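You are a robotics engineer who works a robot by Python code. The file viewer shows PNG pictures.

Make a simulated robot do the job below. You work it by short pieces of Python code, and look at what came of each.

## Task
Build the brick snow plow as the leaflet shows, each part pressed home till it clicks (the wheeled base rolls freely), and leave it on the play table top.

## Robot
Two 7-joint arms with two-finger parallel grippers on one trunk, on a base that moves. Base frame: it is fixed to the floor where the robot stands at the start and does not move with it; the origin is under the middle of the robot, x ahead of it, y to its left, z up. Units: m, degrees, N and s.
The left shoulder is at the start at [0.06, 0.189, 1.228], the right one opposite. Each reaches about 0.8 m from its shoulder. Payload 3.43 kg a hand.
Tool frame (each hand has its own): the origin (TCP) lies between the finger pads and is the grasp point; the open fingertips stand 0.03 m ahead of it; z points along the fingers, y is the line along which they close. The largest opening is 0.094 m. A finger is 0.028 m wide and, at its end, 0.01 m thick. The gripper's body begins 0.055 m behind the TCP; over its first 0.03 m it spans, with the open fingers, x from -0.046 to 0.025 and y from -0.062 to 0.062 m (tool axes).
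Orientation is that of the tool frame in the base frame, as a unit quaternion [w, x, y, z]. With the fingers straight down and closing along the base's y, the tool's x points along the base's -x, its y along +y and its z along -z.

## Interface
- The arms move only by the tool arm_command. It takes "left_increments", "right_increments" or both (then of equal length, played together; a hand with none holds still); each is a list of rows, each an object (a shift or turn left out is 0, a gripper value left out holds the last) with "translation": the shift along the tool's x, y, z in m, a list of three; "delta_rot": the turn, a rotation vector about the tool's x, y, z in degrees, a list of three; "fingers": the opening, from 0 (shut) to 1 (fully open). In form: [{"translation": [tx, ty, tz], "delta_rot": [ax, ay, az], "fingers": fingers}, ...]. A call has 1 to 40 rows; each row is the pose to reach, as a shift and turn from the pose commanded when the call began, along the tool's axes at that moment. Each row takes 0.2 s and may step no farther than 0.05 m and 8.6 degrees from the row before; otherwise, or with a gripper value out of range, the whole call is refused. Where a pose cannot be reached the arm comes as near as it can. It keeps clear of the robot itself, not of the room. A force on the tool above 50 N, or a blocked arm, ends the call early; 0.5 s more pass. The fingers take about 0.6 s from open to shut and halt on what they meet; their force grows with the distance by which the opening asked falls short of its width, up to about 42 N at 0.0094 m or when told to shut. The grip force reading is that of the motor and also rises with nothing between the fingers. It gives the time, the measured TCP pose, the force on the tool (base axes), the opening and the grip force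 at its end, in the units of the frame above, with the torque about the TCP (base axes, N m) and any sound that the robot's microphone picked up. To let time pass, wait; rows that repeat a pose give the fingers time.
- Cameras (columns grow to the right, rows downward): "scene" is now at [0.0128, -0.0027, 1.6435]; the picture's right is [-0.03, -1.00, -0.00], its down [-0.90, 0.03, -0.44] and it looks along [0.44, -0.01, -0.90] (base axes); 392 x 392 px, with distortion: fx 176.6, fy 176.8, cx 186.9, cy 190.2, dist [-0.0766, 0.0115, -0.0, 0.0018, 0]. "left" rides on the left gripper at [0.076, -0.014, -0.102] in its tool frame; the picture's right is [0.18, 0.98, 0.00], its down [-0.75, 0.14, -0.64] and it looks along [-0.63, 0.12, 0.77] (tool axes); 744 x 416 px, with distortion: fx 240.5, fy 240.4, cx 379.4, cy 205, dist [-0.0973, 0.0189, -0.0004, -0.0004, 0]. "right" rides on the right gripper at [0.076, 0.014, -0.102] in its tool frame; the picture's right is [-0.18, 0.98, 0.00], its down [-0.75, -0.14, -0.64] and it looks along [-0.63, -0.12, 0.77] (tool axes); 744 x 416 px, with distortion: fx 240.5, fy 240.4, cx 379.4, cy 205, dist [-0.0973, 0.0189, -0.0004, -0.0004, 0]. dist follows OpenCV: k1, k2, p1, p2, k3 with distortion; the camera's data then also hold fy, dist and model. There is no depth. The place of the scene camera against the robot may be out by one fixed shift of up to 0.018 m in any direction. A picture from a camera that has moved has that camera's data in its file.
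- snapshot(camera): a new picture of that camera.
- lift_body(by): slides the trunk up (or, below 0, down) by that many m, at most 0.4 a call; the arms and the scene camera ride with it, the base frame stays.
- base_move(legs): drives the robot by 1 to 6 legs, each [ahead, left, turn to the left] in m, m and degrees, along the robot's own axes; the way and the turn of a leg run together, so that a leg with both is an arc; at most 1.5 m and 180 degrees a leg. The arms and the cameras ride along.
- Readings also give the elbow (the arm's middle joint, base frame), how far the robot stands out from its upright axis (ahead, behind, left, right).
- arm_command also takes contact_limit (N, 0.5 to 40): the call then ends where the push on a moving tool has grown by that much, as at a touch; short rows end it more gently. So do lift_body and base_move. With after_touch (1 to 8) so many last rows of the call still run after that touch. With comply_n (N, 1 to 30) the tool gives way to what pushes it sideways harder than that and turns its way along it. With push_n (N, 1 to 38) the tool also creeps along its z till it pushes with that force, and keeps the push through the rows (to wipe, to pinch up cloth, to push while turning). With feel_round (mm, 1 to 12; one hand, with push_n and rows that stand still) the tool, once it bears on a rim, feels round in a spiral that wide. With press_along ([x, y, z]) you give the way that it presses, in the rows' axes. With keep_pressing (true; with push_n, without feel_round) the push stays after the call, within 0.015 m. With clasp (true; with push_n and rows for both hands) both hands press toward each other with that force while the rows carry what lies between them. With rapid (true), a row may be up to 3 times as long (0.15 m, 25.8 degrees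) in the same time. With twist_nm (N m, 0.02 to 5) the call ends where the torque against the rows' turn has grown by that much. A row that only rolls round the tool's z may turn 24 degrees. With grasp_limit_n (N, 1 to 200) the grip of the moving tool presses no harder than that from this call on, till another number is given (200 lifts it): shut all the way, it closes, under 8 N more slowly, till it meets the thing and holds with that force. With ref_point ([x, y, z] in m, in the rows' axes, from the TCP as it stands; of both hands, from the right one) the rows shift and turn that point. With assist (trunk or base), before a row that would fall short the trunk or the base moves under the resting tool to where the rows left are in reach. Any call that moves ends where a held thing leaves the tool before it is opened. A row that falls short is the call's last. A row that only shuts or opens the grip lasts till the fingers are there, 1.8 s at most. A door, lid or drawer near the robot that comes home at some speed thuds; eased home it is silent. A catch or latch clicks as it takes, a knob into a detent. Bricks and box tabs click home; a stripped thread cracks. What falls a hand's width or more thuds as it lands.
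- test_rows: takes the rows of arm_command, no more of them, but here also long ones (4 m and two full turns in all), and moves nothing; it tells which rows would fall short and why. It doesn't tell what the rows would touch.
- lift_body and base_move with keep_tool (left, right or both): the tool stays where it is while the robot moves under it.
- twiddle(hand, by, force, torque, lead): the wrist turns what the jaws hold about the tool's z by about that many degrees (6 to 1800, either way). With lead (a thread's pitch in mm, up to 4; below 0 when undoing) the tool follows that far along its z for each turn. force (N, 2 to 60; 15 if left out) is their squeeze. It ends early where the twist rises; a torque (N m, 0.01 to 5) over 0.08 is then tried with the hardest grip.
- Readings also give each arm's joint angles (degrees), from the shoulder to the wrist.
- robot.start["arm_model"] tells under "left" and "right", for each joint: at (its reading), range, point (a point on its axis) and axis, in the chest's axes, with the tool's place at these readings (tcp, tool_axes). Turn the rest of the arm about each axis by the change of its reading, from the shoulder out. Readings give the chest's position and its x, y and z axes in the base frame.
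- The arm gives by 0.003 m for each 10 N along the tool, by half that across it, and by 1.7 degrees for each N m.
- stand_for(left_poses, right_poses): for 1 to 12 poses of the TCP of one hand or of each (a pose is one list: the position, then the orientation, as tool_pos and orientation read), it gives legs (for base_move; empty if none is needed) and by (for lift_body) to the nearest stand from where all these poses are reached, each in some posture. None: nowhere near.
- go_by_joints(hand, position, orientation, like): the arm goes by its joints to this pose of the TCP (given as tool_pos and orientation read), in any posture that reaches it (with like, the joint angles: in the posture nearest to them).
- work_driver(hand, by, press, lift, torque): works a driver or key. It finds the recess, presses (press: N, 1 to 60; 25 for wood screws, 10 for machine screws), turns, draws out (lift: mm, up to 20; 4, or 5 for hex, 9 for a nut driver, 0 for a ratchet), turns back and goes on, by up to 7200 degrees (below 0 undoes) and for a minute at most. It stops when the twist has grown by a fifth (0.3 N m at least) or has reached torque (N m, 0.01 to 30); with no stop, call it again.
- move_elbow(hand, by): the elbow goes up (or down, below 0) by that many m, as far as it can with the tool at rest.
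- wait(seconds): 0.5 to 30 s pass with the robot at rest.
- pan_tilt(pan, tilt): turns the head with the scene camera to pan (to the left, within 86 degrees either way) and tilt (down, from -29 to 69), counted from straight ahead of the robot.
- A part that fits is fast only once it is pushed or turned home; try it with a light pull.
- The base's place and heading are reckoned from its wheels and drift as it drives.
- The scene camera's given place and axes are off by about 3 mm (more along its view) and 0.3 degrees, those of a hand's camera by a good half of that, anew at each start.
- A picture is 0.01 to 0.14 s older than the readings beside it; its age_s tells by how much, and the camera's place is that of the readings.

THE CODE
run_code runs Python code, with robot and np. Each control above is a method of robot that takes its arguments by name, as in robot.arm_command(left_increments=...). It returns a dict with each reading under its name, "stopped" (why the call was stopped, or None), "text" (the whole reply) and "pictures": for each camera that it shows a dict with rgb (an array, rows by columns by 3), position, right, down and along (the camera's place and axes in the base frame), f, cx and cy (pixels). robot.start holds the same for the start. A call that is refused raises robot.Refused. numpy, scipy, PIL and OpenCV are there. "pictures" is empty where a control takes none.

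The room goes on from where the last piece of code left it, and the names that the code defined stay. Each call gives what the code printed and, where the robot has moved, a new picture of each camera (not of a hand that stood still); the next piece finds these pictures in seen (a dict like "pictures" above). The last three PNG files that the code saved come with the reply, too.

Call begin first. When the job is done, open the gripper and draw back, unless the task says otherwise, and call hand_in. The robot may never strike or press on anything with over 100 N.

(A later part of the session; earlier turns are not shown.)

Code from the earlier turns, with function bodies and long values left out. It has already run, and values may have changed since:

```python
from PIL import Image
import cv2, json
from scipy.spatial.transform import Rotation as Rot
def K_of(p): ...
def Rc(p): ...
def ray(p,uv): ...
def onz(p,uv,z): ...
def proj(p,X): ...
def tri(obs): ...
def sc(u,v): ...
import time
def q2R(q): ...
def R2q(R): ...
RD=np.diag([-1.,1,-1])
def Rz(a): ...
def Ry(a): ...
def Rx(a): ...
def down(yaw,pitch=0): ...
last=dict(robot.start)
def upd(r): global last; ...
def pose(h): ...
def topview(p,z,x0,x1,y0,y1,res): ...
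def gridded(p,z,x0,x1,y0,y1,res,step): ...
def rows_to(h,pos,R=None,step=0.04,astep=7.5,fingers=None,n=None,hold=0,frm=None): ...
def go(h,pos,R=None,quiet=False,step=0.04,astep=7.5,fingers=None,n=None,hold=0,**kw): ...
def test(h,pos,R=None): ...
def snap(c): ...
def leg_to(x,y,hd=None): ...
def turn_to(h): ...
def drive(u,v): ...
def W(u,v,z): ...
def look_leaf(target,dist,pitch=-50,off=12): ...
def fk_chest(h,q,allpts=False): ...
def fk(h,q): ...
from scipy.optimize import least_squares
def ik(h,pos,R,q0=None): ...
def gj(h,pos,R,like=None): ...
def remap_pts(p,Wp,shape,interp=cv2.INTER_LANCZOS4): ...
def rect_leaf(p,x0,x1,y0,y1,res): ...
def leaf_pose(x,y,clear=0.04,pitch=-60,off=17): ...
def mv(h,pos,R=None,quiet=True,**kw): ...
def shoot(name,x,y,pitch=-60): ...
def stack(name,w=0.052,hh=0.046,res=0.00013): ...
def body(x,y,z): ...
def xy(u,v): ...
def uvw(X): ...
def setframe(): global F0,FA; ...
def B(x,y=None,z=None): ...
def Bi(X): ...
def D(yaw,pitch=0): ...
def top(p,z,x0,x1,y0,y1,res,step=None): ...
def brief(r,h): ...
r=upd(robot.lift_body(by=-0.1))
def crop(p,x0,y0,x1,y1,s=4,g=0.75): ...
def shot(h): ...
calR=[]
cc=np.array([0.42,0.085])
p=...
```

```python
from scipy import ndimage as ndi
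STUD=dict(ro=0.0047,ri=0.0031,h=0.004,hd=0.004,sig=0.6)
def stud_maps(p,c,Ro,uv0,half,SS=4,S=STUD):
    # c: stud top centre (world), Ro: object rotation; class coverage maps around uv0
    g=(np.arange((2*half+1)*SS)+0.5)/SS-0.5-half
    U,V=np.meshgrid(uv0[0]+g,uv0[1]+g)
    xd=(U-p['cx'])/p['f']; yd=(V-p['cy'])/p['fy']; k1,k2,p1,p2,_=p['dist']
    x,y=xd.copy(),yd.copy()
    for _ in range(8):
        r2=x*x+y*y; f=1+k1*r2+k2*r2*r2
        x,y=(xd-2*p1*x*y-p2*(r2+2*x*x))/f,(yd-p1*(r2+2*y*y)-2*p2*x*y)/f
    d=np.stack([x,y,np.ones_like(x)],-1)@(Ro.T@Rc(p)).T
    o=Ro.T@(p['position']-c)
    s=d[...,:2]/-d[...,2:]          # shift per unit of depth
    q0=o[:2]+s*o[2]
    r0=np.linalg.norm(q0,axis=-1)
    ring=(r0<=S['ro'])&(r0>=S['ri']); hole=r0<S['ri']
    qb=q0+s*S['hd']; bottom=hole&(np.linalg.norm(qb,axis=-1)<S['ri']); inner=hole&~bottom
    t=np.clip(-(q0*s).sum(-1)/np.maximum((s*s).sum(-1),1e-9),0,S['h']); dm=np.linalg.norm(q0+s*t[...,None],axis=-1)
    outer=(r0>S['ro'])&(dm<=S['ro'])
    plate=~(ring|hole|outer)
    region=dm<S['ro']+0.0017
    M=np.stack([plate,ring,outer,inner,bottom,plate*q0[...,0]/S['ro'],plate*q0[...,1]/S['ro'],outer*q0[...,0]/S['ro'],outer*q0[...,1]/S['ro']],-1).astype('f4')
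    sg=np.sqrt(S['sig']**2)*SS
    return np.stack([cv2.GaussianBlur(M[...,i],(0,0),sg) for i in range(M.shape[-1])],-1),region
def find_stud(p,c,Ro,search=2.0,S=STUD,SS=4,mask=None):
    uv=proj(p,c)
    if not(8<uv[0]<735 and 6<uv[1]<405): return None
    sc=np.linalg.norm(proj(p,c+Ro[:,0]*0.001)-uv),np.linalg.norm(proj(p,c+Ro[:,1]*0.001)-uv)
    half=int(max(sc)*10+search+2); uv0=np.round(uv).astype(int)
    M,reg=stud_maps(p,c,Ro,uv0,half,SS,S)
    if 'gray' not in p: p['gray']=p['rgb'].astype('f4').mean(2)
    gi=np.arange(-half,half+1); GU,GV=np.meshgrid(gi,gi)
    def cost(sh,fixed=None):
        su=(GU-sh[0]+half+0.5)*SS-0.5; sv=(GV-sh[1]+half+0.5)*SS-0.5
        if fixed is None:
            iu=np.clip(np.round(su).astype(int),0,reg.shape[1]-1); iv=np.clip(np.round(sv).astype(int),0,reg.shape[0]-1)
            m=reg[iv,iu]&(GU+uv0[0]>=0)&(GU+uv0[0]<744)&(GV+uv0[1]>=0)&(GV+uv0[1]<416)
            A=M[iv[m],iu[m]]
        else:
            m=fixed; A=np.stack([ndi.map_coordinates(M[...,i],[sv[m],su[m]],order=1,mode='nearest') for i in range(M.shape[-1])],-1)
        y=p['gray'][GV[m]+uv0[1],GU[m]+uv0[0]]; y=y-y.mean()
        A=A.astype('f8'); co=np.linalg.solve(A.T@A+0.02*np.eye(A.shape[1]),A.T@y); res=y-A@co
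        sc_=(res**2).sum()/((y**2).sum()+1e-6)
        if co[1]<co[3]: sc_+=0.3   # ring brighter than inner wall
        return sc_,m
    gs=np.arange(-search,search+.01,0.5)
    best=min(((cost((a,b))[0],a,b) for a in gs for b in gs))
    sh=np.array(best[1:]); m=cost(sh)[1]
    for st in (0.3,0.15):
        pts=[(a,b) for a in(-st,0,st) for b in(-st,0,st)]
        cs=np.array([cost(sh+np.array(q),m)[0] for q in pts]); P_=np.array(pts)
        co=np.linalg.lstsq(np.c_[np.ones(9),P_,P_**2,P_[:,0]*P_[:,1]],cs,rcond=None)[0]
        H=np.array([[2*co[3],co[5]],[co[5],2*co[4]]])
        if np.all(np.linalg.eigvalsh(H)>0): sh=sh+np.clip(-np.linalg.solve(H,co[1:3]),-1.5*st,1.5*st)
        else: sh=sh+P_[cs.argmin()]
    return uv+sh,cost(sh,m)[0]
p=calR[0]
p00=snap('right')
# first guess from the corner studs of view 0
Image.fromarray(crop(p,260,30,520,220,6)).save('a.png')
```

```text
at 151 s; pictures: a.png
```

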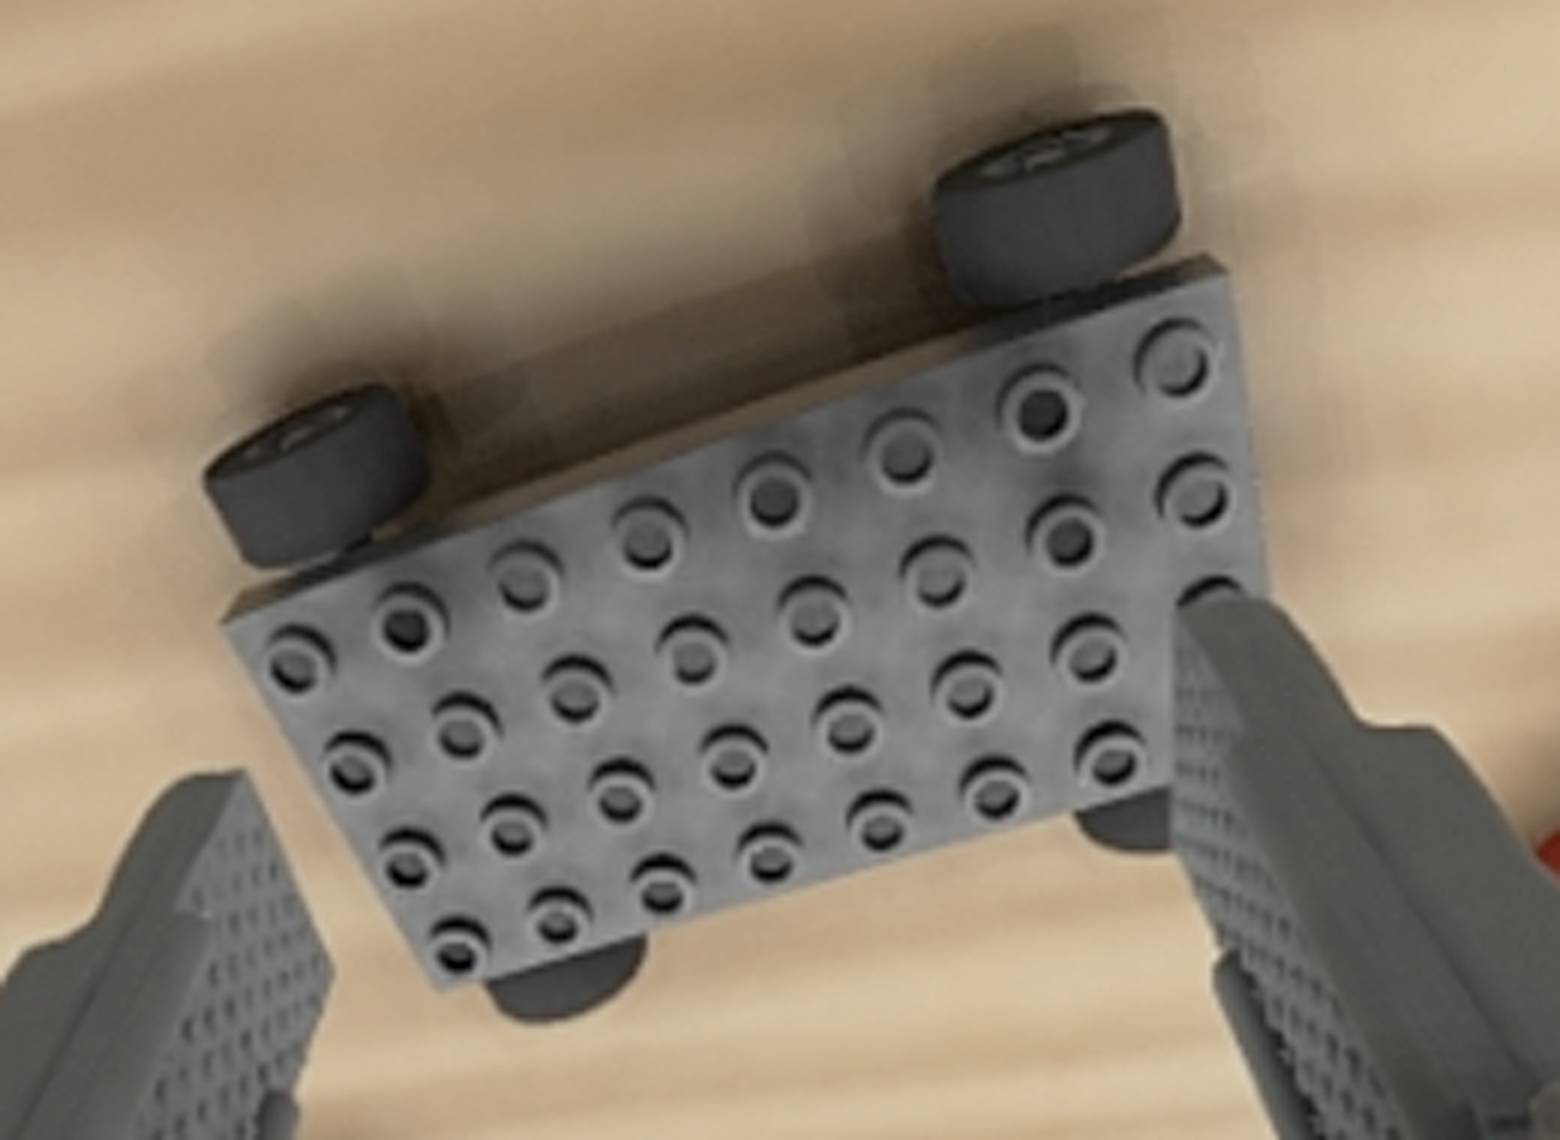

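```python
def cp(x0,y0,s): return lambda u,v:(x0+(u+0.5)/s-0.5,y0+(v+0.5)/s-0.5)
c_=cp(260,30,6); P=0.016
def grid(cols,rows,x0=None,y0=None,z=0.0):
    return np.array([[(i-(cols-1)/2)*P,(j-(rows-1)/2)*P,z] for i in range(cols) for j in range(rows)])
pts=np.array([[-3.5,-1.5],[3.5,-1.5],[3.5,1.5],[-2.5,1.5]]); uv=np.array([c_(1175,365),c_(295,667),c_(457,955),c_(1110,765)])
def f(x): return (proj(calR[0],np.c_[pts*P,np.zeros(4)]@Rz(x[3]).T+x[:3])-uv).ravel()
s=least_squares(f,np.r_[B(0.42,0.085,0.77),FA-85]); print(Bi(s.x[:3]),s.x[3]-FA,s.fun)
x0=s.x
t0=time.time()
G=grid(8,4)@Rz(x0[3]).T+x0[:3]
res=[find_stud(calR[0],g,Rz(x0[3])) for g in G]; print(time.time()-t0)
for g,r_ in list(zip(G,res))[:12]: print(np.round(r_[0]-proj(calR[0],g),2),round(r_[1],3))
sel=[5,6,9,10,14,17,18,21,22,26,27,30]
def tot(S): return np.mean([find_stud(calR[0],G[i],Rz(x0[3]),search=1.0,S=S)[1] for i in sel])
for k,vals in [('sig',[0.3,0.45,0.6,0.8]),('ro',[0.0044,0.0046,0.0048,0.005]),('ri',[0.0027,0.0029,0.0031,0.0033]),('h',[0.003,0.0035,0.004,0.0045,0.005]),('hd',[0.003,0.0035,0.004,0.0045,0.005])]:
    cs=[tot({**STUD,k:v}) for v in vals]; STUD[k]=vals[int(np.argmin(cs))]; print(k,np.round(cs,4))
print(STUD)
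```

```text
[0.4264 0.0901 0.7724] -81.83540673614158 [ 0.1157  0.3253 -0.2079  0.2149 -0.0326 -0.1902  0.1071 -0.429 ]
1.4940121173858643
[0.94 0.5 ] 0.125
[0.86 0.55] 0.068
[0.65 0.65] 0.12
[-2.68 -1.18] 0.554
[0.78 0.47] 0.125
[0.8  0.51] 0.073
[0.61 0.71] 0.06
[0.57 0.69] 0.099
[0.65 0.32] 0.153
[0.58 0.6 ] 0.08
[0.57 0.66] 0.061
[0.45 0.67] 0.046
sig [0.0876 0.0675 0.0612 0.069 ]
ro [0.0552 0.0531 0.0747 0.1174]
ri [0.0872 0.0584 0.0531 0.0702]
h [0.0727 0.0587 0.0531 0.0555 0.0658]
hd [0.0536 0.0511 0.0531 0.0586 0.0671]
{'ro': 0.0046, 'ri': 0.0031, 'h': 0.004, 'hd': 0.0035, 'sig': 0.6}
at 151 s; pictures: none, as the robot has not moved
```

```python
STUD.update(ro=0.00455,ri=0.00305,h=0.0041,hd=0.0038,sig=0.55)
def finger_mask(p,width=0.0939):
    h=p['hand']; m=np.zeros((416,744),'u1')
    return m
def detect(p,Gw,Ro,search=2.0,thr=0.22):
    out=[]
    for i,g in enumerate(Gw):
        r_=find_stud(p,g,Ro,search=search)
        if r_ is not None and r_[1]<thr: out.append((i,r_[0],r_[1]))
    return out
def pnp(p,Gl,det,R0,t0):
    idx=[d[0] for d in det]; uv=np.array([d[1] for d in det])
    def f(x): return (proj(p,Gl[idx]@(Rot.from_rotvec(x[3:]).as_matrix()@R0).T+t0+x[:3])-uv).ravel()
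    s=least_squares(f,np.zeros(6),loss='cauchy',f_scale=0.2,x_scale=[1e-3]*3+[1e-2]*3)
    return Rot.from_rotvec(s.x[3:]).as_matrix()@R0,t0+s.x[:3],s.fun.reshape(-1,2)
Gl=grid(8,4); dets=[]
for p in calR:
    R0,t0=Rz(x0[3]),x0[:3]
    det=detect(p,Gl@R0.T+t0,R0,search=4.0); R0,t0,e=pnp(p,Gl,det,R0,t0)
    det=detect(p,Gl@R0.T+t0,R0,search=1.0); R0,t0,e=pnp(p,Gl,det,R0,t0)
    det=[d for d,ee in zip(det,e) if np.linalg.norm(ee)<0.5]
    dets.append(det)
    print(len(det),Bi(t0),Rot.from_matrix(Rz(-FA)@R0).as_euler('ZYX',degrees=True),np.median(np.linalg.norm(e,axis=1)))
```

```text
31 [0.4264 0.0904 0.7734] [-81.9777  -0.1253   0.0156] 0.04296933594907956
28 [0.4276 0.0902 0.7739] [-81.8159  -0.2128   0.1841] 0.05393074963169314
32 [0.4274 0.0904 0.7735] [-81.7275  -0.2142  -0.1054] 0.061733534371377644
31 [0.4263 0.0907 0.7733] [-81.7914  -0.0807  -0.2848] 0.06871830479303795
31 [0.4267 0.091  0.7735] [-82.2093   0.0982  -0.0127] 0.056824700629978325
32 [0.4272 0.0898 0.7725] [-81.816    0.0224  -0.3806] 0.04551002795815387
31 [0.4274 0.0908 0.7745] [-81.2809  -0.0879  -0.1783] 0.033040842788510195
30 [0.4278 0.0896 0.7736] [-81.8386  -0.0819   0.1706] 0.0690100364661788
32 [0.4282 0.0909 0.7734] [-81.5605   0.0764  -0.0465] 0.06041646959571429
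31 [0.4273 0.0911 0.7744] [-81.9704   0.199    0.1786] 0.0652211043681743
32 [0.4277 0.0907 0.773 ] [-81.9566  -0.0562  -0.0025] 0.06043387606470642
at 151 s; pictures: none, as the robot has not moved
```

```python
def score_map(p,c,Ro,win):
    uv=proj(p,c)
    if not(5<uv[0]<738 and 3<uv[1]<410): return None
    sc=max(np.linalg.norm(proj(p,c+Ro[:,0]*0.001)-uv),np.linalg.norm(proj(p,c+Ro[:,1]*0.001)-uv))
    half=int(sc*10+1); M,reg=stud_maps(p,c,Ro,uv,half,3)
    M=M[1::3,1::3]; reg=reg[1::3,1::3]
    A=M[reg][:,1:5].astype('f8'); A=A-A.mean(0); U,s_,_=np.linalg.svd(A,full_matrices=False); U=U[:,s_>0.3]
    if 'gray' not in p: p['gray']=p['rgb'].astype('f4').mean(2)
    g=p['gray']; k=reg.astype('f4'); n=k.sum()
    var=cv2.filter2D(g*g,-1,k)-cv2.filter2D(g,-1,k)**2/n
    ex_=0
    for j in range(U.shape[1]):
        kk=np.zeros_like(k); kk[reg]=U[:,j]; ex_=ex_+cv2.filter2D(g,-1,kk)**2
    kr=M[...,1]/M[...,1].sum()-(M[...,3]+M[...,4]*0.3)/(M[...,3]+M[...,4]*0.3).sum()
    return ex_/(var+n*4)*(cv2.filter2D(g,-1,kr.astype('f4'))>0)
def coarse(p,Gl,t0,R0,rng=0.012,arng=12):
    maps=[score_map(p,g,R0,20) for g in Gl@R0.T+t0]
    ds=np.arange(-rng,rng+1e-6,0.0004); DX,DY=np.meshgrid(ds,ds); Dd=np.c_[DX.ravel(),DY.ravel(),0*DX.ravel()]@R0.T
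    best=(-1,)
    for a in np.arange(-arng,arng+.01,1.0):
        Ra=R0@Rz(a); tot=0
        for g,m in zip(Gl,maps):
            if m is None: continue
            uv=proj(p,Dd+t0+Ra@g); tot=tot+ndi.map_coordinates(m,[uv[:,1],uv[:,0]],order=1)**2
        i=np.argmax(tot)
        if tot[i]>best[0]: best=(tot[i],Ra,t0+Dd[i])
    return best[1],best[2],np.sqrt(best[0]/len(Gl))
def fit_upright(p,Gl,det,R0,t0,freez=True):
    idx=[d[0] for d in det]; uv=np.array([d[1] for d in det])
    def f(x): return np.r_[(proj(p,Gl[idx]@(R0@Rz(x[3])).T+t0+R0@x[:3])-uv).ravel(),x[2]*(100 if freez else 1e5)]
    s=least_squares(f,np.zeros(4),loss='cauchy',f_scale=0.3,x_scale=[1e-3]*3+[1])
    return R0@Rz(s.x[3]),t0+R0@s.x[:3],s.fun[:-1].reshape(-1,2)
SH=0.0041; BH=0.0192; PH=0.0064
def box(x0,x1,y0,y1,z0,z1):
    c=np.array([[x,y,z] for x in(x0,x1) for y in(y0,y1) for z in(z0,z1)])
    return [(c[a],c[b]) for a in range(8) for b in range(a) if bin(a^b).count('1')==1]
def prism(prof,y0,y1):
    E=[]
    for a,b in zip(prof,prof[1:]+prof[:1]):
        for y in (y0,y1): E.append((np.array([a[0],y,a[1]]),np.array([b[0],y,b[1]])))
        E.append((np.array([a[0],y0,a[1]]),np.array([a[0],y1,a[1]])))
    return E
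def brick(nx,ny,h): return dict(G=grid(nx,ny,z=h+SH),E=box(-nx*P/2,nx*P/2,-ny*P/2,ny*P/2,0,h),h=h,n=(nx,ny))
# part frames: origin at bottom centre, axes as they sit on the car (x to the front)
PARTS=dict(rail=brick(6,1,PH),blue=brick(4,2,BH),obrick=brick(2,4,BH),window=brick(2,1,2*BH),roof=brick(2,4,PH),beacon=brick(2,2,BH),car=dict(G=grid(8,4,z=SH),E=box(-4*P,4*P,-2*P,2*P,-0.0096,0),h=0))
PARTS['oslope']=dict(G=grid(1,4,z=BH+SH)+[-P/2,0,0],E=prism([(-P,0),(-P,BH),(0,BH),(P,0.0035),(P,0)],-2*P,2*P),h=BH)
PARTS['white']=dict(G=grid(1,4,z=BH+SH)+[P,0,0],E=prism([(1.5*P,0),(1.5*P,BH),(0.5*P,BH),(-1.5*P,0.0035),(-1.5*P,0)],-2*P,2*P),h=BH)
def overlay(p,items,s=5,pad=25,g=0.75,rect=None):
    allp=np.vstack([proj(p,np.array([e for ee in m['E'] for e in ee])@R.T+t) for m,R,t in items])
    x0,y0=np.maximum(allp.min(0)-pad,0).astype(int); x1,y1=np.minimum(allp.max(0)+pad,[744,416]).astype(int)
    if rect: x0,y0,x1,y1=rect
    im=crop(p,x0,y0,x1,y1,s,g).copy(); cols=[(0,255,0),(0,255,255),(255,0,255),(255,255,0)]
    def poly(Pw,c):
        uv=(proj(p,Pw)-[x0,y0]+0.5)*s-0.5; cv2.polylines(im,[np.round(uv*16).astype('i4')],False,c,1,cv2.LINE_AA,4)
    a=np.linspace(0,2*np.pi,25); circ=np.c_[np.cos(a),np.sin(a),0*a]*STUD['ro']
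    for k,(m,R,t) in enumerate(items):
        for e0,e1 in m['E']: poly(np.linspace(e0,e1,8)@R.T+t,cols[k%4])
        for g_ in m['G']: poly((circ+g_)@R.T+t,cols[k%4])
    return im
def save(ims,name='a.png'):
    H=max(i.shape[0] for i in ims)
    Image.fromarray(np.hstack([np.pad(i,((0,H-i.shape[0]),(0,4),(0,0))) for i in ims])).save(name)
def yawof(R): return (np.degrees(np.arctan2(R[1,0],R[0,0]))-FA+180)%360-180
def locate(p,name,R0,t0,rng=0.012,arng=12,freez=True,thr=0.3):
    m=PARTS[name]; q=1
    if rng>0: R0,t0,q=coarse(p,m['G'],t0,R0,rng,arng)
    for sr in (2.0,1.0):
        det=detect(p,m['G']@R0.T+t0,R0,search=sr,thr=thr)
        if len(det)<2: print(name,'few studs',len(det)); return R0,t0
        R0,t0,e=fit_upright(p,m['G'],det,R0,t0,freez)
    print(name,'q %.2f'%q,'n',len(det),Bi(t0),'yaw %.2f'%yawof(R0),'res %.2f'%np.median(np.linalg.norm(e,axis=1)))
    return R0,t0
ZT=0.735
mv('right',B(0.46,-0.05,0.86),D(0))
mv('right',B(0.49,-0.24,0.82),D(0),hold=1); p=shot('right')
loc={}
loc['rail1']=locate(p,'rail',Rz(FA+108),B(0.518,-0.228,ZT))
loc['blue1']=locate(p,'blue',Rz(FA+88),B(0.448,-0.24,ZT))
loc['blue2']=locate(p,'blue',Rz(FA+105),B(0.50,-0.333,ZT))
loc['white']=locate(p,'white',Rz(FA+178),B(0.455,-0.11,ZT))
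save([overlay(p,[(PARTS[k.rstrip('12')],*loc[k]) for k in loc],s=3)])
```

```text
rail q 0.72 n 6 [ 0.5216 -0.2267  0.7367] yaw 109.48 res 0.03
blue q 0.71 n 8 [ 0.4481 -0.2381  0.7366] yaw 87.37 res 0.05
blue q 0.61 n 6 [ 0.5024 -0.3356  0.7374] yaw 106.12 res 0.09
white q 0.73 n 4 [ 0.4568 -0.1062  0.7364] yaw 175.58 res 0.03
at 155 s; pictures: scene, right, a.png
```

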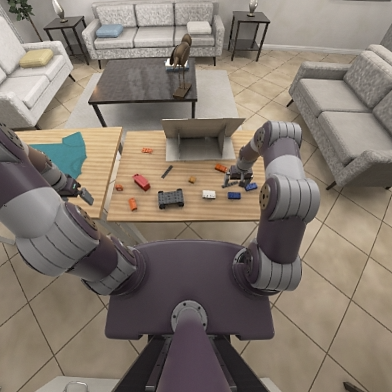

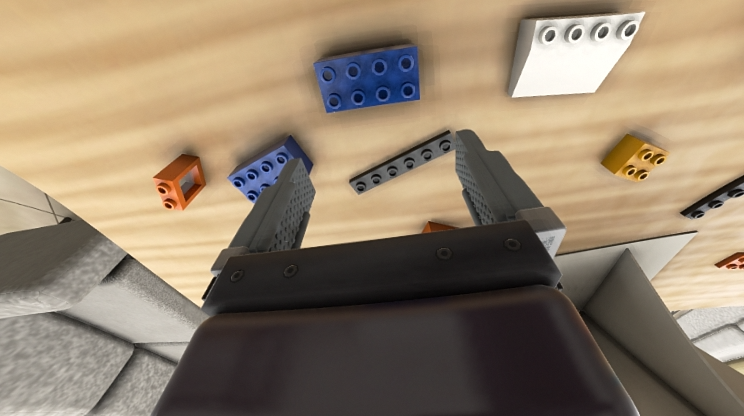

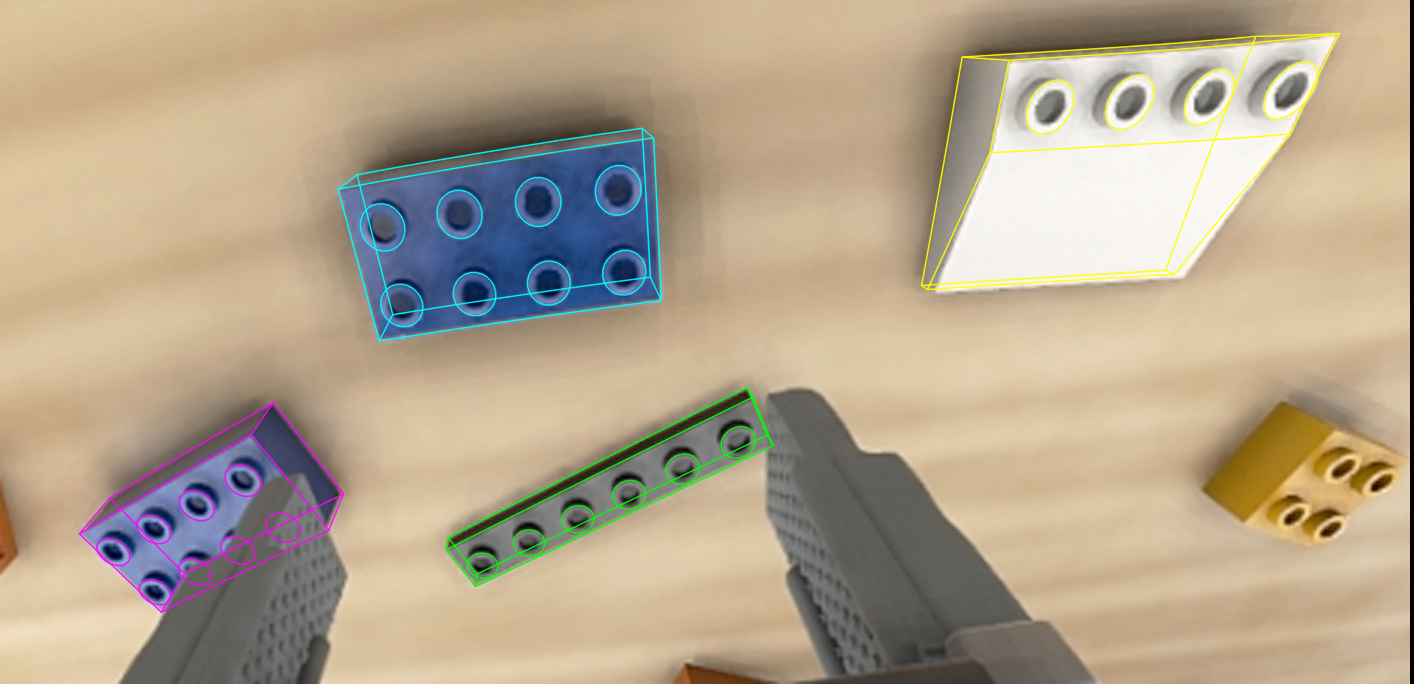

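```python
ZT=0.7366
MNT={'right':(Rot.from_matrix(np.array([p['tR'].T@Rc(p) for p in calR])).mean().as_matrix(),np.mean([p['tR'].T@(p['position']-p['tp']) for p in calR],0))}
print(MNT)
def toolof(p):
    Rm,tm=MNT[p['hand']]; R=Rc(p)@Rm.T; return p['position']-R@tm,R
def to_tool(p,R,t):
    tp,tR=toolof(p); return tR.T@R,tR.T@(t-tp)
def from_tool(p,R,t):
    tp,tR=toolof(p); return tR@R,tR@t+tp
def rel(h,dp,rv=(0,0,0),n=None,hold=1,fingers=None,step=0.03,quiet=True,extra=None,**kw):
    dp=np.array(dp,float); rv=np.array(rv,float)
    if n is None: n=max(1,int(np.ceil(max(np.linalg.norm(dp)/step,np.linalg.norm(rv)/6))))
    rows=[]
    for i in list(range(1,n+1))+[n]*hold:
        row={'translation':[float(x) for x in dp*i/n],'delta_rot':[float(x) for x in rv*i/n]}
        if fingers is not None: row['fingers']=float(fingers)
        rows.append(row)
    r=upd(robot.arm_command(**{h+'_increments':rows+(extra or [])},**kw))
    if not quiet or r['stopped'] or 'click' in r['text'] or 'sound' in r['text']: brief(r,h)
    return r
def grip(h,w,hold=3,**kw): return rel(h,(0,0,0),fingers=min(1,w/0.094),hold=hold,quiet=False,**kw)
def grasp_rel(flip,gx,gy,tipz,turn=0):
    # part pose in the tool frame: tool points down on the part at (gx,gy), fingertips tipz over the part's bottom
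    Rt=Rz(turn+(180 if flip else 0))@RD; tt=np.array([gx,gy,tipz+TIP])
    return Rt.T,-Rt.T@tt
TIP=0.03
def delta_to(Rcur,tcur,Rdes,tdes):
    # tool motion that takes a world-fixed thing from (Rcur,tcur) to (Rdes,tdes) in the tool frame
    dR=Rcur@Rdes.T; return tcur-dR@tdes,Rot.from_matrix(dR).as_rotvec(degrees=True)
R0,t0=loc['rail1']; R0=R0@Rz(180); loc['rail1']=(R0,t0)
Rg,tg=grasp_rel(False,-0.016,0,0.03)
Rt=R0@Rg.T; tt=t0-Rt@tg; print(Bi(tt),yawof(Rt))
mv('right',tt+[0,0,0.02],Rt,fingers=0.04/0.094)
mv('right',tt,Rt,hold=1,quiet=False)
p=shot('right'); loc['rail1']=locate(p,'rail',*loc['rail1'],rng=0.004,arng=3)
print(delta_to(*to_tool(p,*loc['rail1']),Rg,tg))
save([overlay(p,[(PARTS['rail'],*loc['rail1'])],s=5,rect=(260,30,520,240))])
```

```text
{'right': (array([[-0.1852, -0.7535, -0.6308],
       [ 0.9827, -0.1422, -0.1185],
       [-0.0004, -0.6418,  0.7668]]), array([ 0.0762,  0.0135, -0.1023]))}
[ 0.5162 -0.2116  0.7967] 109.47813107907092
right pos [ 0.5156 -0.214   0.7973] yaw -70.3 z [-0.001 -0.004 -1.   ] F [0.8 0.2 0. ] w 0.0398 g 0.0 stop: None
rail q 0.66 n 6 [ 0.5208 -0.227   0.7381] yaw -70.60 res 0.04
(array([ 0.0017, -0.0001, -0.0021]), array([-0.2918,  0.1915,  0.2689]))
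at 158 s; pictures: scene, right, a.png
```

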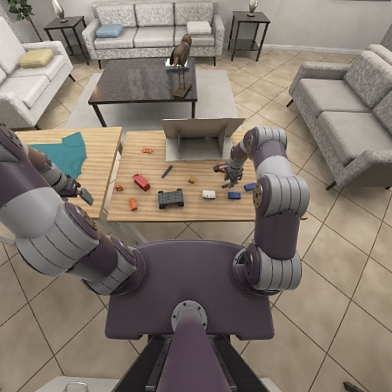

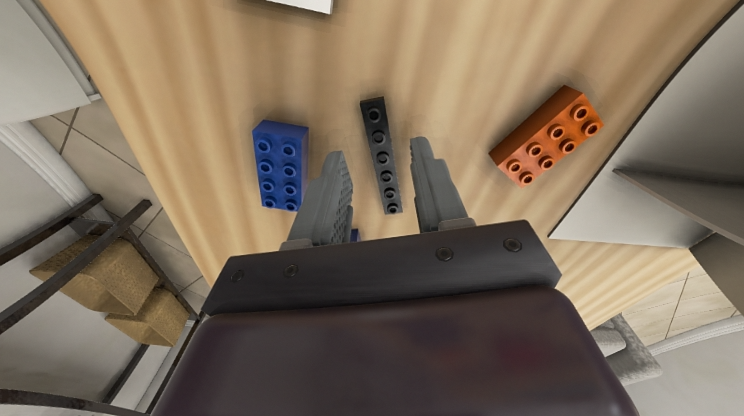

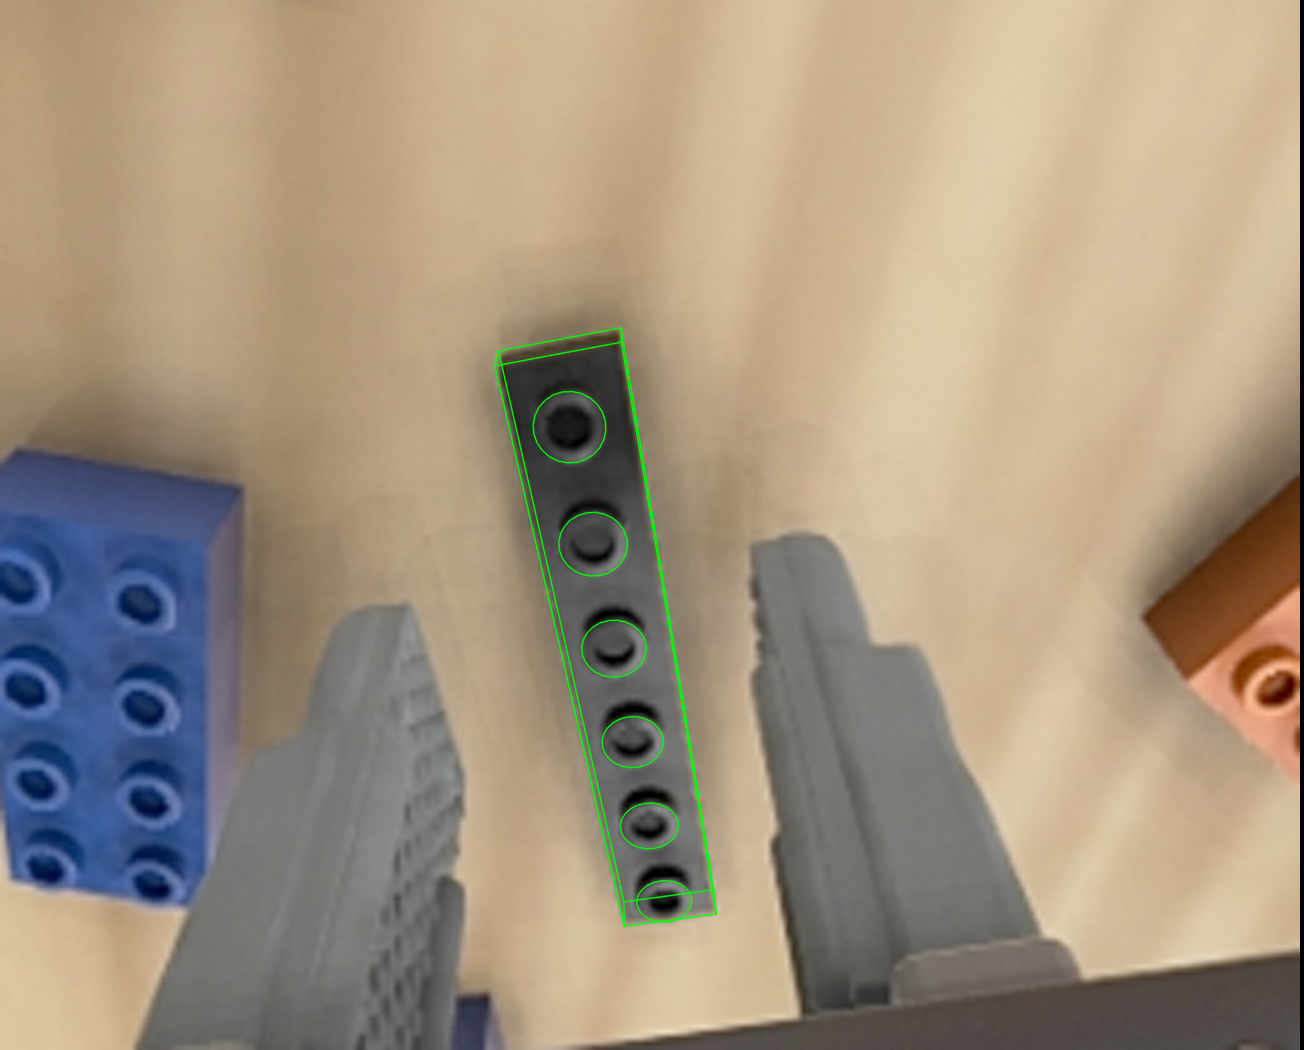

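```python
def fit6(p,Gl,det,R0,t0,Rprior=None,sig_tilt=0.3,sig_yaw=30):
    idx=[d[0] for d in det]; uv=np.array([d[1] for d in det]); Rp=R0 if Rprior is None else Rprior
    def f(x):
        R=R0@Rot.from_rotvec(x[3:]).as_matrix()
        e=(proj(p,Gl[idx]@R.T+t0+x[:3])-uv).ravel()/0.08
        e=np.sign(e)*np.sqrt(4*np.log1p(e**2/4))
        return np.r_[e,Rot.from_matrix(Rp.T@R).as_rotvec(degrees=True)/np.array([sig_tilt,sig_tilt,sig_yaw])]
    s=least_squares(f,np.zeros(6),x_scale=[1e-3]*3+[1e-2]*3)
    R=R0@Rot.from_rotvec(s.x[3:]).as_matrix(); t=t0+s.x[:3]
    return R,t,proj(p,Gl[idx]@R.T+t)-uv
def upright(R): return Rz(np.degrees(np.arctan2(R[1,0],R[0,0])))
def locate(p,name,R0,t0,rng=0.012,arng=12,thr=0.3,sig_tilt=0.3,up=True,G=None,quiet=False):
    Gm=PARTS[name]['G'] if G is None else G; q=1
    if up: R0=upright(R0)
    if rng>0: R0,t0,q=coarse(p,Gm,t0,R0,rng,arng)
    Rp=R0
    for sr in (2.0,1.0):
        det=detect(p,Gm@R0.T+t0,R0,search=sr,thr=thr)
        if len(det)<2: print(name,'few studs',len(det)); return R0,t0
        R0,t0,e=fit6(p,Gm,det,R0,t0,Rp,sig_tilt)
        good=np.linalg.norm(e,axis=1)<0.5
        if 2<=good.sum()<len(det):
            det=[d for d,g_ in zip(det,good) if g_]; R0,t0,e=fit6(p,Gm,det,R0,t0,Rp,sig_tilt)
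    if not quiet: print(name,'q %.2f'%q,'n',len(det),Bi(t0),'ypr',np.round(Rot.from_matrix(Rz(-FA)@R0).as_euler('ZYX',degrees=True),2),'res %.2f'%np.median(np.linalg.norm(e,axis=1)))
    return R0,t0
loc['rail1']=locate(p,'rail',*loc['rail1'],rng=0)
loc['obrick']=locate(p,'obrick',Rz(FA-27),B(0.622,-0.185,ZT))
dp,rv=delta_to(*to_tool(p,*loc['rail1']),*grasp_rel(False,-0.016,0,0.006)); print(dp,rv)
rel('right',dp,rv,quiet=False)
p=shot('right'); loc['rail1']=locate(p,'rail',*loc['rail1'],rng=0.003,arng=2); print(delta_to(*to_tool(p,*loc['rail1']),*grasp_rel(False,-0.016,0,0.0)))
r=rel('right',(0,0,0.010),n=20,hold=0,contact_limit=2,quiet=False)
r=upd(robot.wait(seconds=0.6)); brief(r,'right')
p=shot('right'); loc['rail1']=locate(p,'rail',*loc['rail1'],rng=0.003,arng=2); print(delta_to(*to_tool(p,*loc['rail1']),*grasp_rel(False,-0.016,0,0.0)))
b1=locate(p,'blue',*loc['blue1'],rng=0.003,arng=2); ob=locate(p,'obrick',*loc['obrick'],rng=0.003,arng=2)
tp,tR=toolof(p); print(Bi(tp),[ (R.T@(tp-t))[2] for R,t in (loc['rail1'],b1,ob)])
save([overlay(p,[(PARTS['rail'],*loc['rail1'])],s=5,rect=(260,30,520,240))])
```

```text
rail q 1.00 n 6 [ 0.5208 -0.2271  0.7379] ypr [-70.58  -0.1    0.  ] res 0.04
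obrick q 0.78 n 8 [ 0.6246 -0.1856  0.7379] ypr [-27.63   0.03   0.11] res 0.03
[ 0.0017 -0.      0.0221] [-0.2916  0.09    0.2528]
right pos [ 0.5165 -0.2124  0.7753] yaw -70.5 z [ 0.004  0.004 -1.   ] F [ 0.4 -0.3  0.6] w 0.0398 g 0.0 stop: None
rail q 0.66 n 6 [ 0.5206 -0.2273  0.7374] ypr [-70.75  -0.15   0.  ] res 0.04
(array([ 0.0016, -0.0012,  0.0072]), array([ 0.2943, -0.2526,  0.3158]))
right pos [ 0.5162 -0.2123  0.7697] yaw -70.3 z [ 0.007  0.005 -1.   ] F [0.3 0.2 0.6] w 0.0398 g 0.1 stop: stopped in row 15 (right hand): the force on the tool changed by as much as was asked; the commanded pose now lies on the row's line, as far along as the tool got
    stopped in row 15 (right hand): the force on the tool changed by as much as was asked; the commanded pose now lies on the row's line, as far along as the tool got
right pos [ 0.5163 -0.2122  0.7698] yaw -70.3 z [ 0.007  0.005 -1.   ] F [ 0.7  0.6 -0.4] w 0.0398 g 0.0 stop: None
rail q 0.67 n 6 [ 0.5213 -0.2264  0.7369] ypr [-70.61  -0.08   0.  ] res 0.05
(array([ 0.001 , -0.0004,  0.0028]), array([ 0.3595, -0.1202,  0.3182]))
blue q 0.69 n 8 [ 0.4477 -0.2381  0.7371] ypr [87.37  0.13  0.08] res 0.06
obrick q 0.79 n 8 [ 0.625  -0.1849  0.7371] ypr [-27.63  -0.1    0.09] res 0.04
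[ 0.5167 -0.212   0.7696] [np.float64(0.03278284580076978), np.float64(0.03268328617313408), np.float64(0.03285674654543366)]
at 163 s; pictures: scene, right, a.png
```

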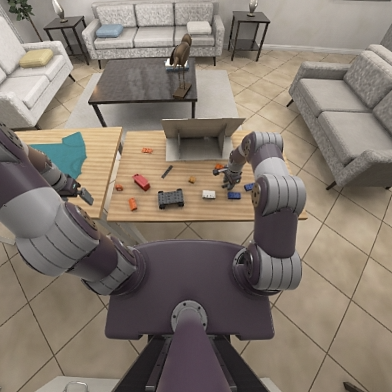

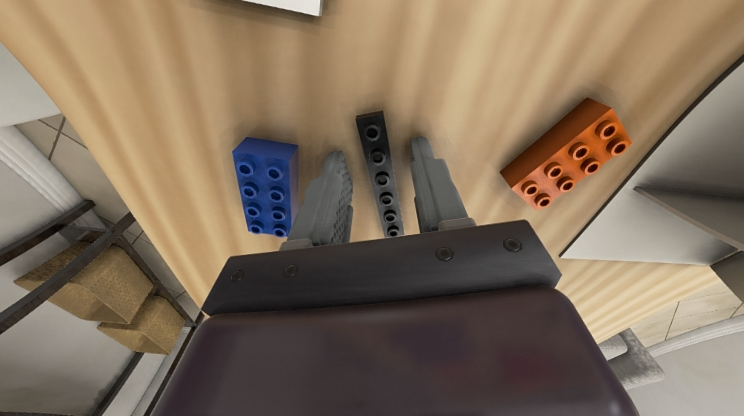

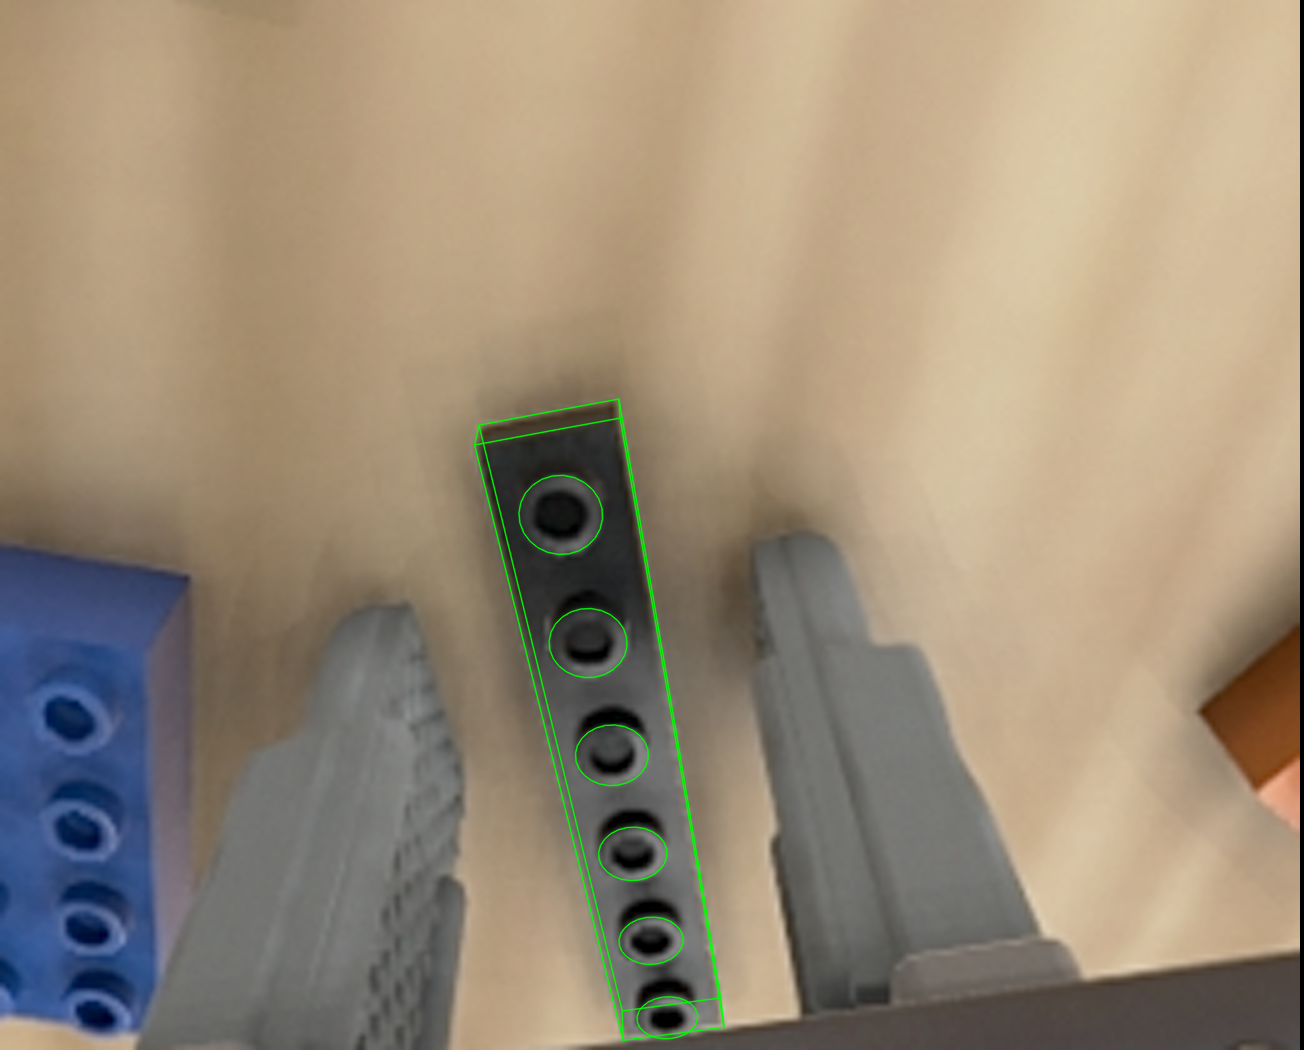

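```python
def hgt():
    p=shot('right'); a=[locate(p,n,*loc[k],rng=0.003,arng=1,quiet=True) for n,k in (('blue','blue1'),('obrick','obrick'))]
    tp,tR=toolof(p); return np.round([(R.T@(tp-t))[2]*1000 for R,t in a],2)
for i in range(6):
    r=rel('right',(0,0,0.0005),hold=3); print(r['right_contact_force'],r['right_wrist_torque'],hgt())
    if r['right_contact_force'][2]>4: break
```

```text
[-0.5, 1.6, 1.9] [0.01, 0.03, -0.01] [32.72 32.58]
[1.0, 2.1, 1.9] [0.01, 0.03, 0.0] [32.74 32.54]
[-1.3, -2.0, 4.2] [-0.15, 0.13, -0.02] [32.26 32.5 ]
at 166 s; pictures: scene
```

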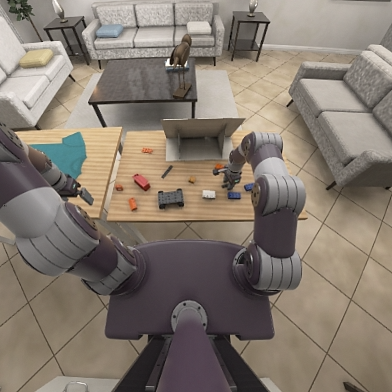

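```python
TIP=0.0325
def servo_pick(h,key,name,g,tol=0.0003,atol=0.25,it=5,**kw):
    for i in range(it):
        p=shot(h); loc[key]=locate(p,name,*loc[key],rng=0.004,arng=2,quiet=True,**kw)
        dp,rv=delta_to(*to_tool(p,*loc[key]),*g); print('  err mm',np.round(dp*1000,2),'deg',np.round(rv,2))
        if np.abs(dp).max()<tol and np.abs(rv).max()<atol: break
        if i<it-1:
            r=rel(h,dp,rv,hold=2)
            if r['stopped']: break
    return p
rel('right',(0,0,-0.005),hold=2)
g=grasp_rel(False,-0.016,0,0.0036)
p=servo_pick('right','rail1','rail',g)
```

```text
err mm [ 0.42 -0.35 -0.13] deg [ 0.31 -0.28  0.34]
  err mm [ 0.06 -0.2   0.45] deg [ 0.05  0.16 -0.19]
  err mm [ 0.83  0.36 -0.59] deg [ 0.2  -0.18 -0.15]
  err mm [-0.94 -0.21 -0.91] deg [-0.09  0.61 -0.24]
  err mm [-0.13 -0.68 -0.01] deg [ 0.2  -0.44  0.22]
at 169 s; pictures: scene, right
```

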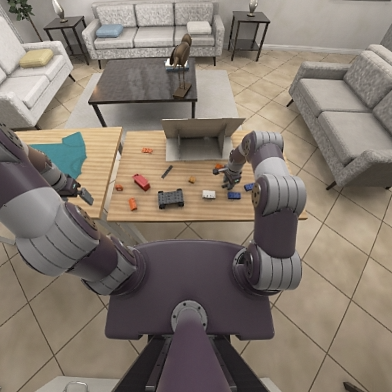

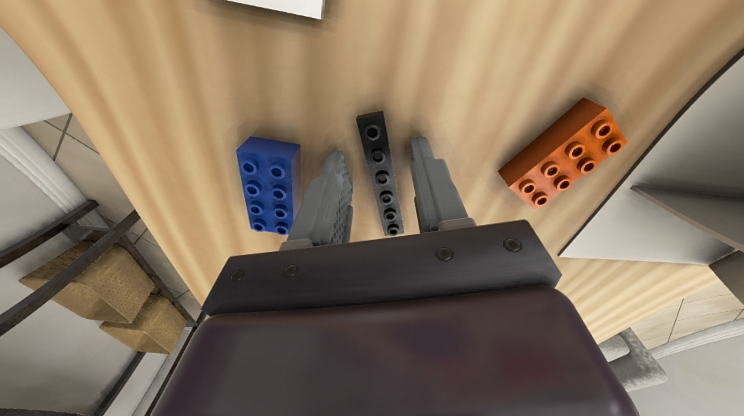

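```python
def meas():
    p=shot('right'); out=[]
    for n,k in (('rail','rail1'),('obrick','obrick')):
        Rt=locate(p,n,*loc[k],rng=0.003,arng=1,quiet=True)
        if k not in ref0: ref0[k]=to_tool(p,*Rt)
        dp,rv=delta_to(*to_tool(p,*Rt),*ref0[k]); out+= [np.round(-dp*1000,2),np.round(-rv,2)]
    print(*out,Bi(p['position']),last['chest position'][2])
ref0={}
meas();meas();meas()
print('zero moves')
for i in range(3): rel('right',(0,0,0),hold=2); meas()
print('x moves')
for d in (0.0005,0.0005,0.0005,-0.0005,-0.0005,-0.0005): rel('right',(d,0,0),hold=2); meas()
print('y moves')
for d in (0.0005,0.0005,0.0005,-0.0005,-0.0005,-0.0005): rel('right',(0,d,0),hold=2); meas()
```

```text
[ 0. -0.  0.] [-0. -0. -0.] [ 0.  0. -0.] [-0. -0. -0.] [ 0.5038 -0.1354  0.8759] 1.1328
[-0.   -0.    0.01] [ 0. -0. -0.] [ 0.02 -0.01 -0.02] [0.01 0.   0.01] [ 0.5038 -0.1354  0.8759] 1.1328
[-0.01 -0.    0.03] [ 0.   -0.01  0.  ] [-0.01 -0.01 -0.  ] [-0.    0.01 -0.01] [ 0.5038 -0.1354  0.8759] 1.1328
zero moves
[ 0.1  -0.07  0.02] [ 0.   -0.01 -0.02] [ 0.12 -0.11 -0.12] [ 0.01 -0.02 -0.06] [ 0.5037 -0.1354  0.8759] 1.1328
[ 0.1  -0.07  0.01] [ 0.01 -0.01 -0.02] [ 0.11 -0.1  -0.09] [ 0.01 -0.01 -0.06] [ 0.5037 -0.1354  0.8759] 1.1328
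[ 0.12 -0.07 -0.04] [ 0.01  0.01 -0.02] [ 0.08 -0.11 -0.11] [ 0.02 -0.   -0.08] [ 0.5037 -0.1354  0.8759] 1.1328
x moves
[ 0.45 -1.14 -0.51] [ 0.14  0.07 -0.05] [ 0.28 -1.15 -0.4 ] [ 0.03  0.05 -0.05] [ 0.5025 -0.1347  0.8761] 1.1328
[ 1.11 -0.92 -0.74] [ 0.14  0.04 -0.02] [ 0.91 -0.95 -0.58] [ 0.03  0.06 -0.08] [ 0.5023 -0.1342  0.8762] 1.1328
[ 1.55 -1.   -0.77] [ 0.06 -0.04 -0.05] [ 1.57 -1.01 -0.83] [ 0.05 -0.06  0.  ] [ 0.5028 -0.1353  0.8761] 1.1328
[ 1.46 -1.01 -0.78] [ 0.06  0.01 -0.03] [ 1.43 -1.01 -0.76] [ 0.03 -0.02 -0.03] [ 0.5029 -0.1354  0.8761] 1.1328
[ 0.56 -0.4  -0.92] [ 0.07 -0.05 -0.01] [ 0.52 -0.43 -0.89] [ 0.03 -0.04 -0.03] [ 0.5036 -0.1359  0.8768] 1.1328
[ 0.08 -0.79 -1.25] [ 0.1  0.1 -0. ] [ 0.17 -0.85 -1.2 ] [ 0.06 -0.03  0.03] [ 0.5028 -0.1362  0.8763] 1.1328
y moves
[-0.37  0.55 -0.34] [ 0.09  0.02 -0.03] [-0.37  0.54 -0.22] [ 0.02 -0.04 -0.  ] [ 0.5051 -0.1353  0.8765] 1.1328
[-0.32  0.5  -0.43] [ 0.08 -0.04  0.  ] [-0.39  0.49 -0.35] [-0.   -0.02 -0.03] [ 0.505  -0.1354  0.8766] 1.1328
[ 0.93  1.87 -1.88] [0.16 0.02 0.  ] [ 0.87  1.77 -1.81] [ 0.07 -0.04 -0.01] [ 0.5057 -0.134   0.8763] 1.1328
[ 0.73  1.79 -1.55] [ 0.16 -0.06 -0.  ] [ 0.9   1.7  -1.84] [ 0.11 -0.04  0.04] [ 0.5057 -0.134   0.8763] 1.1328
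[ 0.47  0.36 -0.73] [ 0.02 -0.02 -0.03] [ 0.57  0.37 -0.79] [ 0.   -0.04 -0.01] [ 0.5038 -0.1343  0.877 ] 1.1328
[ 0.29 -1.   -0.88] [ 0.11 -0.08 -0.04] [ 0.38 -1.01 -1.04] [ 0.02 -0.04  0.  ] [ 0.5031 -0.1355  0.8762] 1.1328
at 180 s; pictures: scene
```

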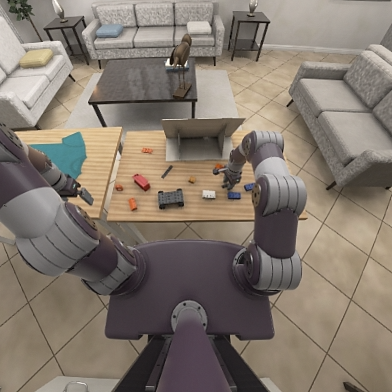

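```python
def servo_pick(h,key,name,g,tol=(0.0008,0.0005,0.0003),atol=0.4,it=12,gain=0.7,**kw):
    for i in range(it):
        p=shot(h); loc[key]=locate(p,name,*loc[key],rng=0.004,arng=2,quiet=True,**kw)
        dp,rv=delta_to(*to_tool(p,*loc[key]),*g)
        ok=np.all(np.abs(dp)<tol) and np.abs(rv).max()<atol
        if ok or i==0 or i==it-1: print('  it',i,'err mm',np.round(dp*1000,2),'deg',np.round(rv,2))
        if ok: break
        if i<it-1:
            k=1 if np.linalg.norm(dp)>0.002 else gain
            r=rel(h,dp*k,rv*(1 if np.abs(rv).max()>1 else 0.5),hold=2)
            if r['stopped']: break
    return p
p=servo_pick('right','rail1','rail',g)
pre=to_tool(p,*loc['rail1'])
r=grip('right',0.022)
r=rel('right',(0,0,0),fingers=0,hold=7,grasp_limit_n=25,quiet=False)
p1=shot('right')
rel('right',(0,0,-0.03),quiet=False)
p=shot('right')
Rt=locate(p,'rail',*from_tool(p,*pre),rng=0.002,arng=1,up=False,sig_tilt=2)
inh=to_tool(p,*Rt); print(delta_to(*inh,*g))
save([overlay(p,[(PARTS['rail'],*Rt)],s=5,rect=(300,70,460,240)),crop(p,300,70,460,240,5)])
```

```text
it 0 err mm [-0.42  0.32  0.88] deg [ 0.08 -0.38  0.27]
  it 11 err mm [-0.88  0.01  0.26] deg [-0.09  0.17 -0.26]
right pos [ 0.5161 -0.2126  0.7736] yaw -71.0 z [ 0.002 -0.007 -1.   ] F [0.1 0.4 0.2] w 0.0218 g 0.0 stop: None
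right pos [ 0.5157 -0.2124  0.7735] yaw -71.0 z [ 0.    -0.008 -1.   ] F [-0.9 -0.5 -0.5] w 0.0153 g 24.7 stop: None
right pos [ 0.5166 -0.2117  0.8037] yaw -71.0 z [-0.003 -0.009 -1.   ] F [-0.3 -0.1 -0.7] w 0.0153 g 24.4 stop: None
rail q 0.41 n 2 [ 0.5222 -0.2262  0.7668] ypr [-71.47  -0.28  -0.19] res 0.00
(array([-0.0003, -0.0011, -0.0009]), array([-0.0935,  0.1706,  0.6324]))
at 192 s; pictures: scene, right, a.png
```

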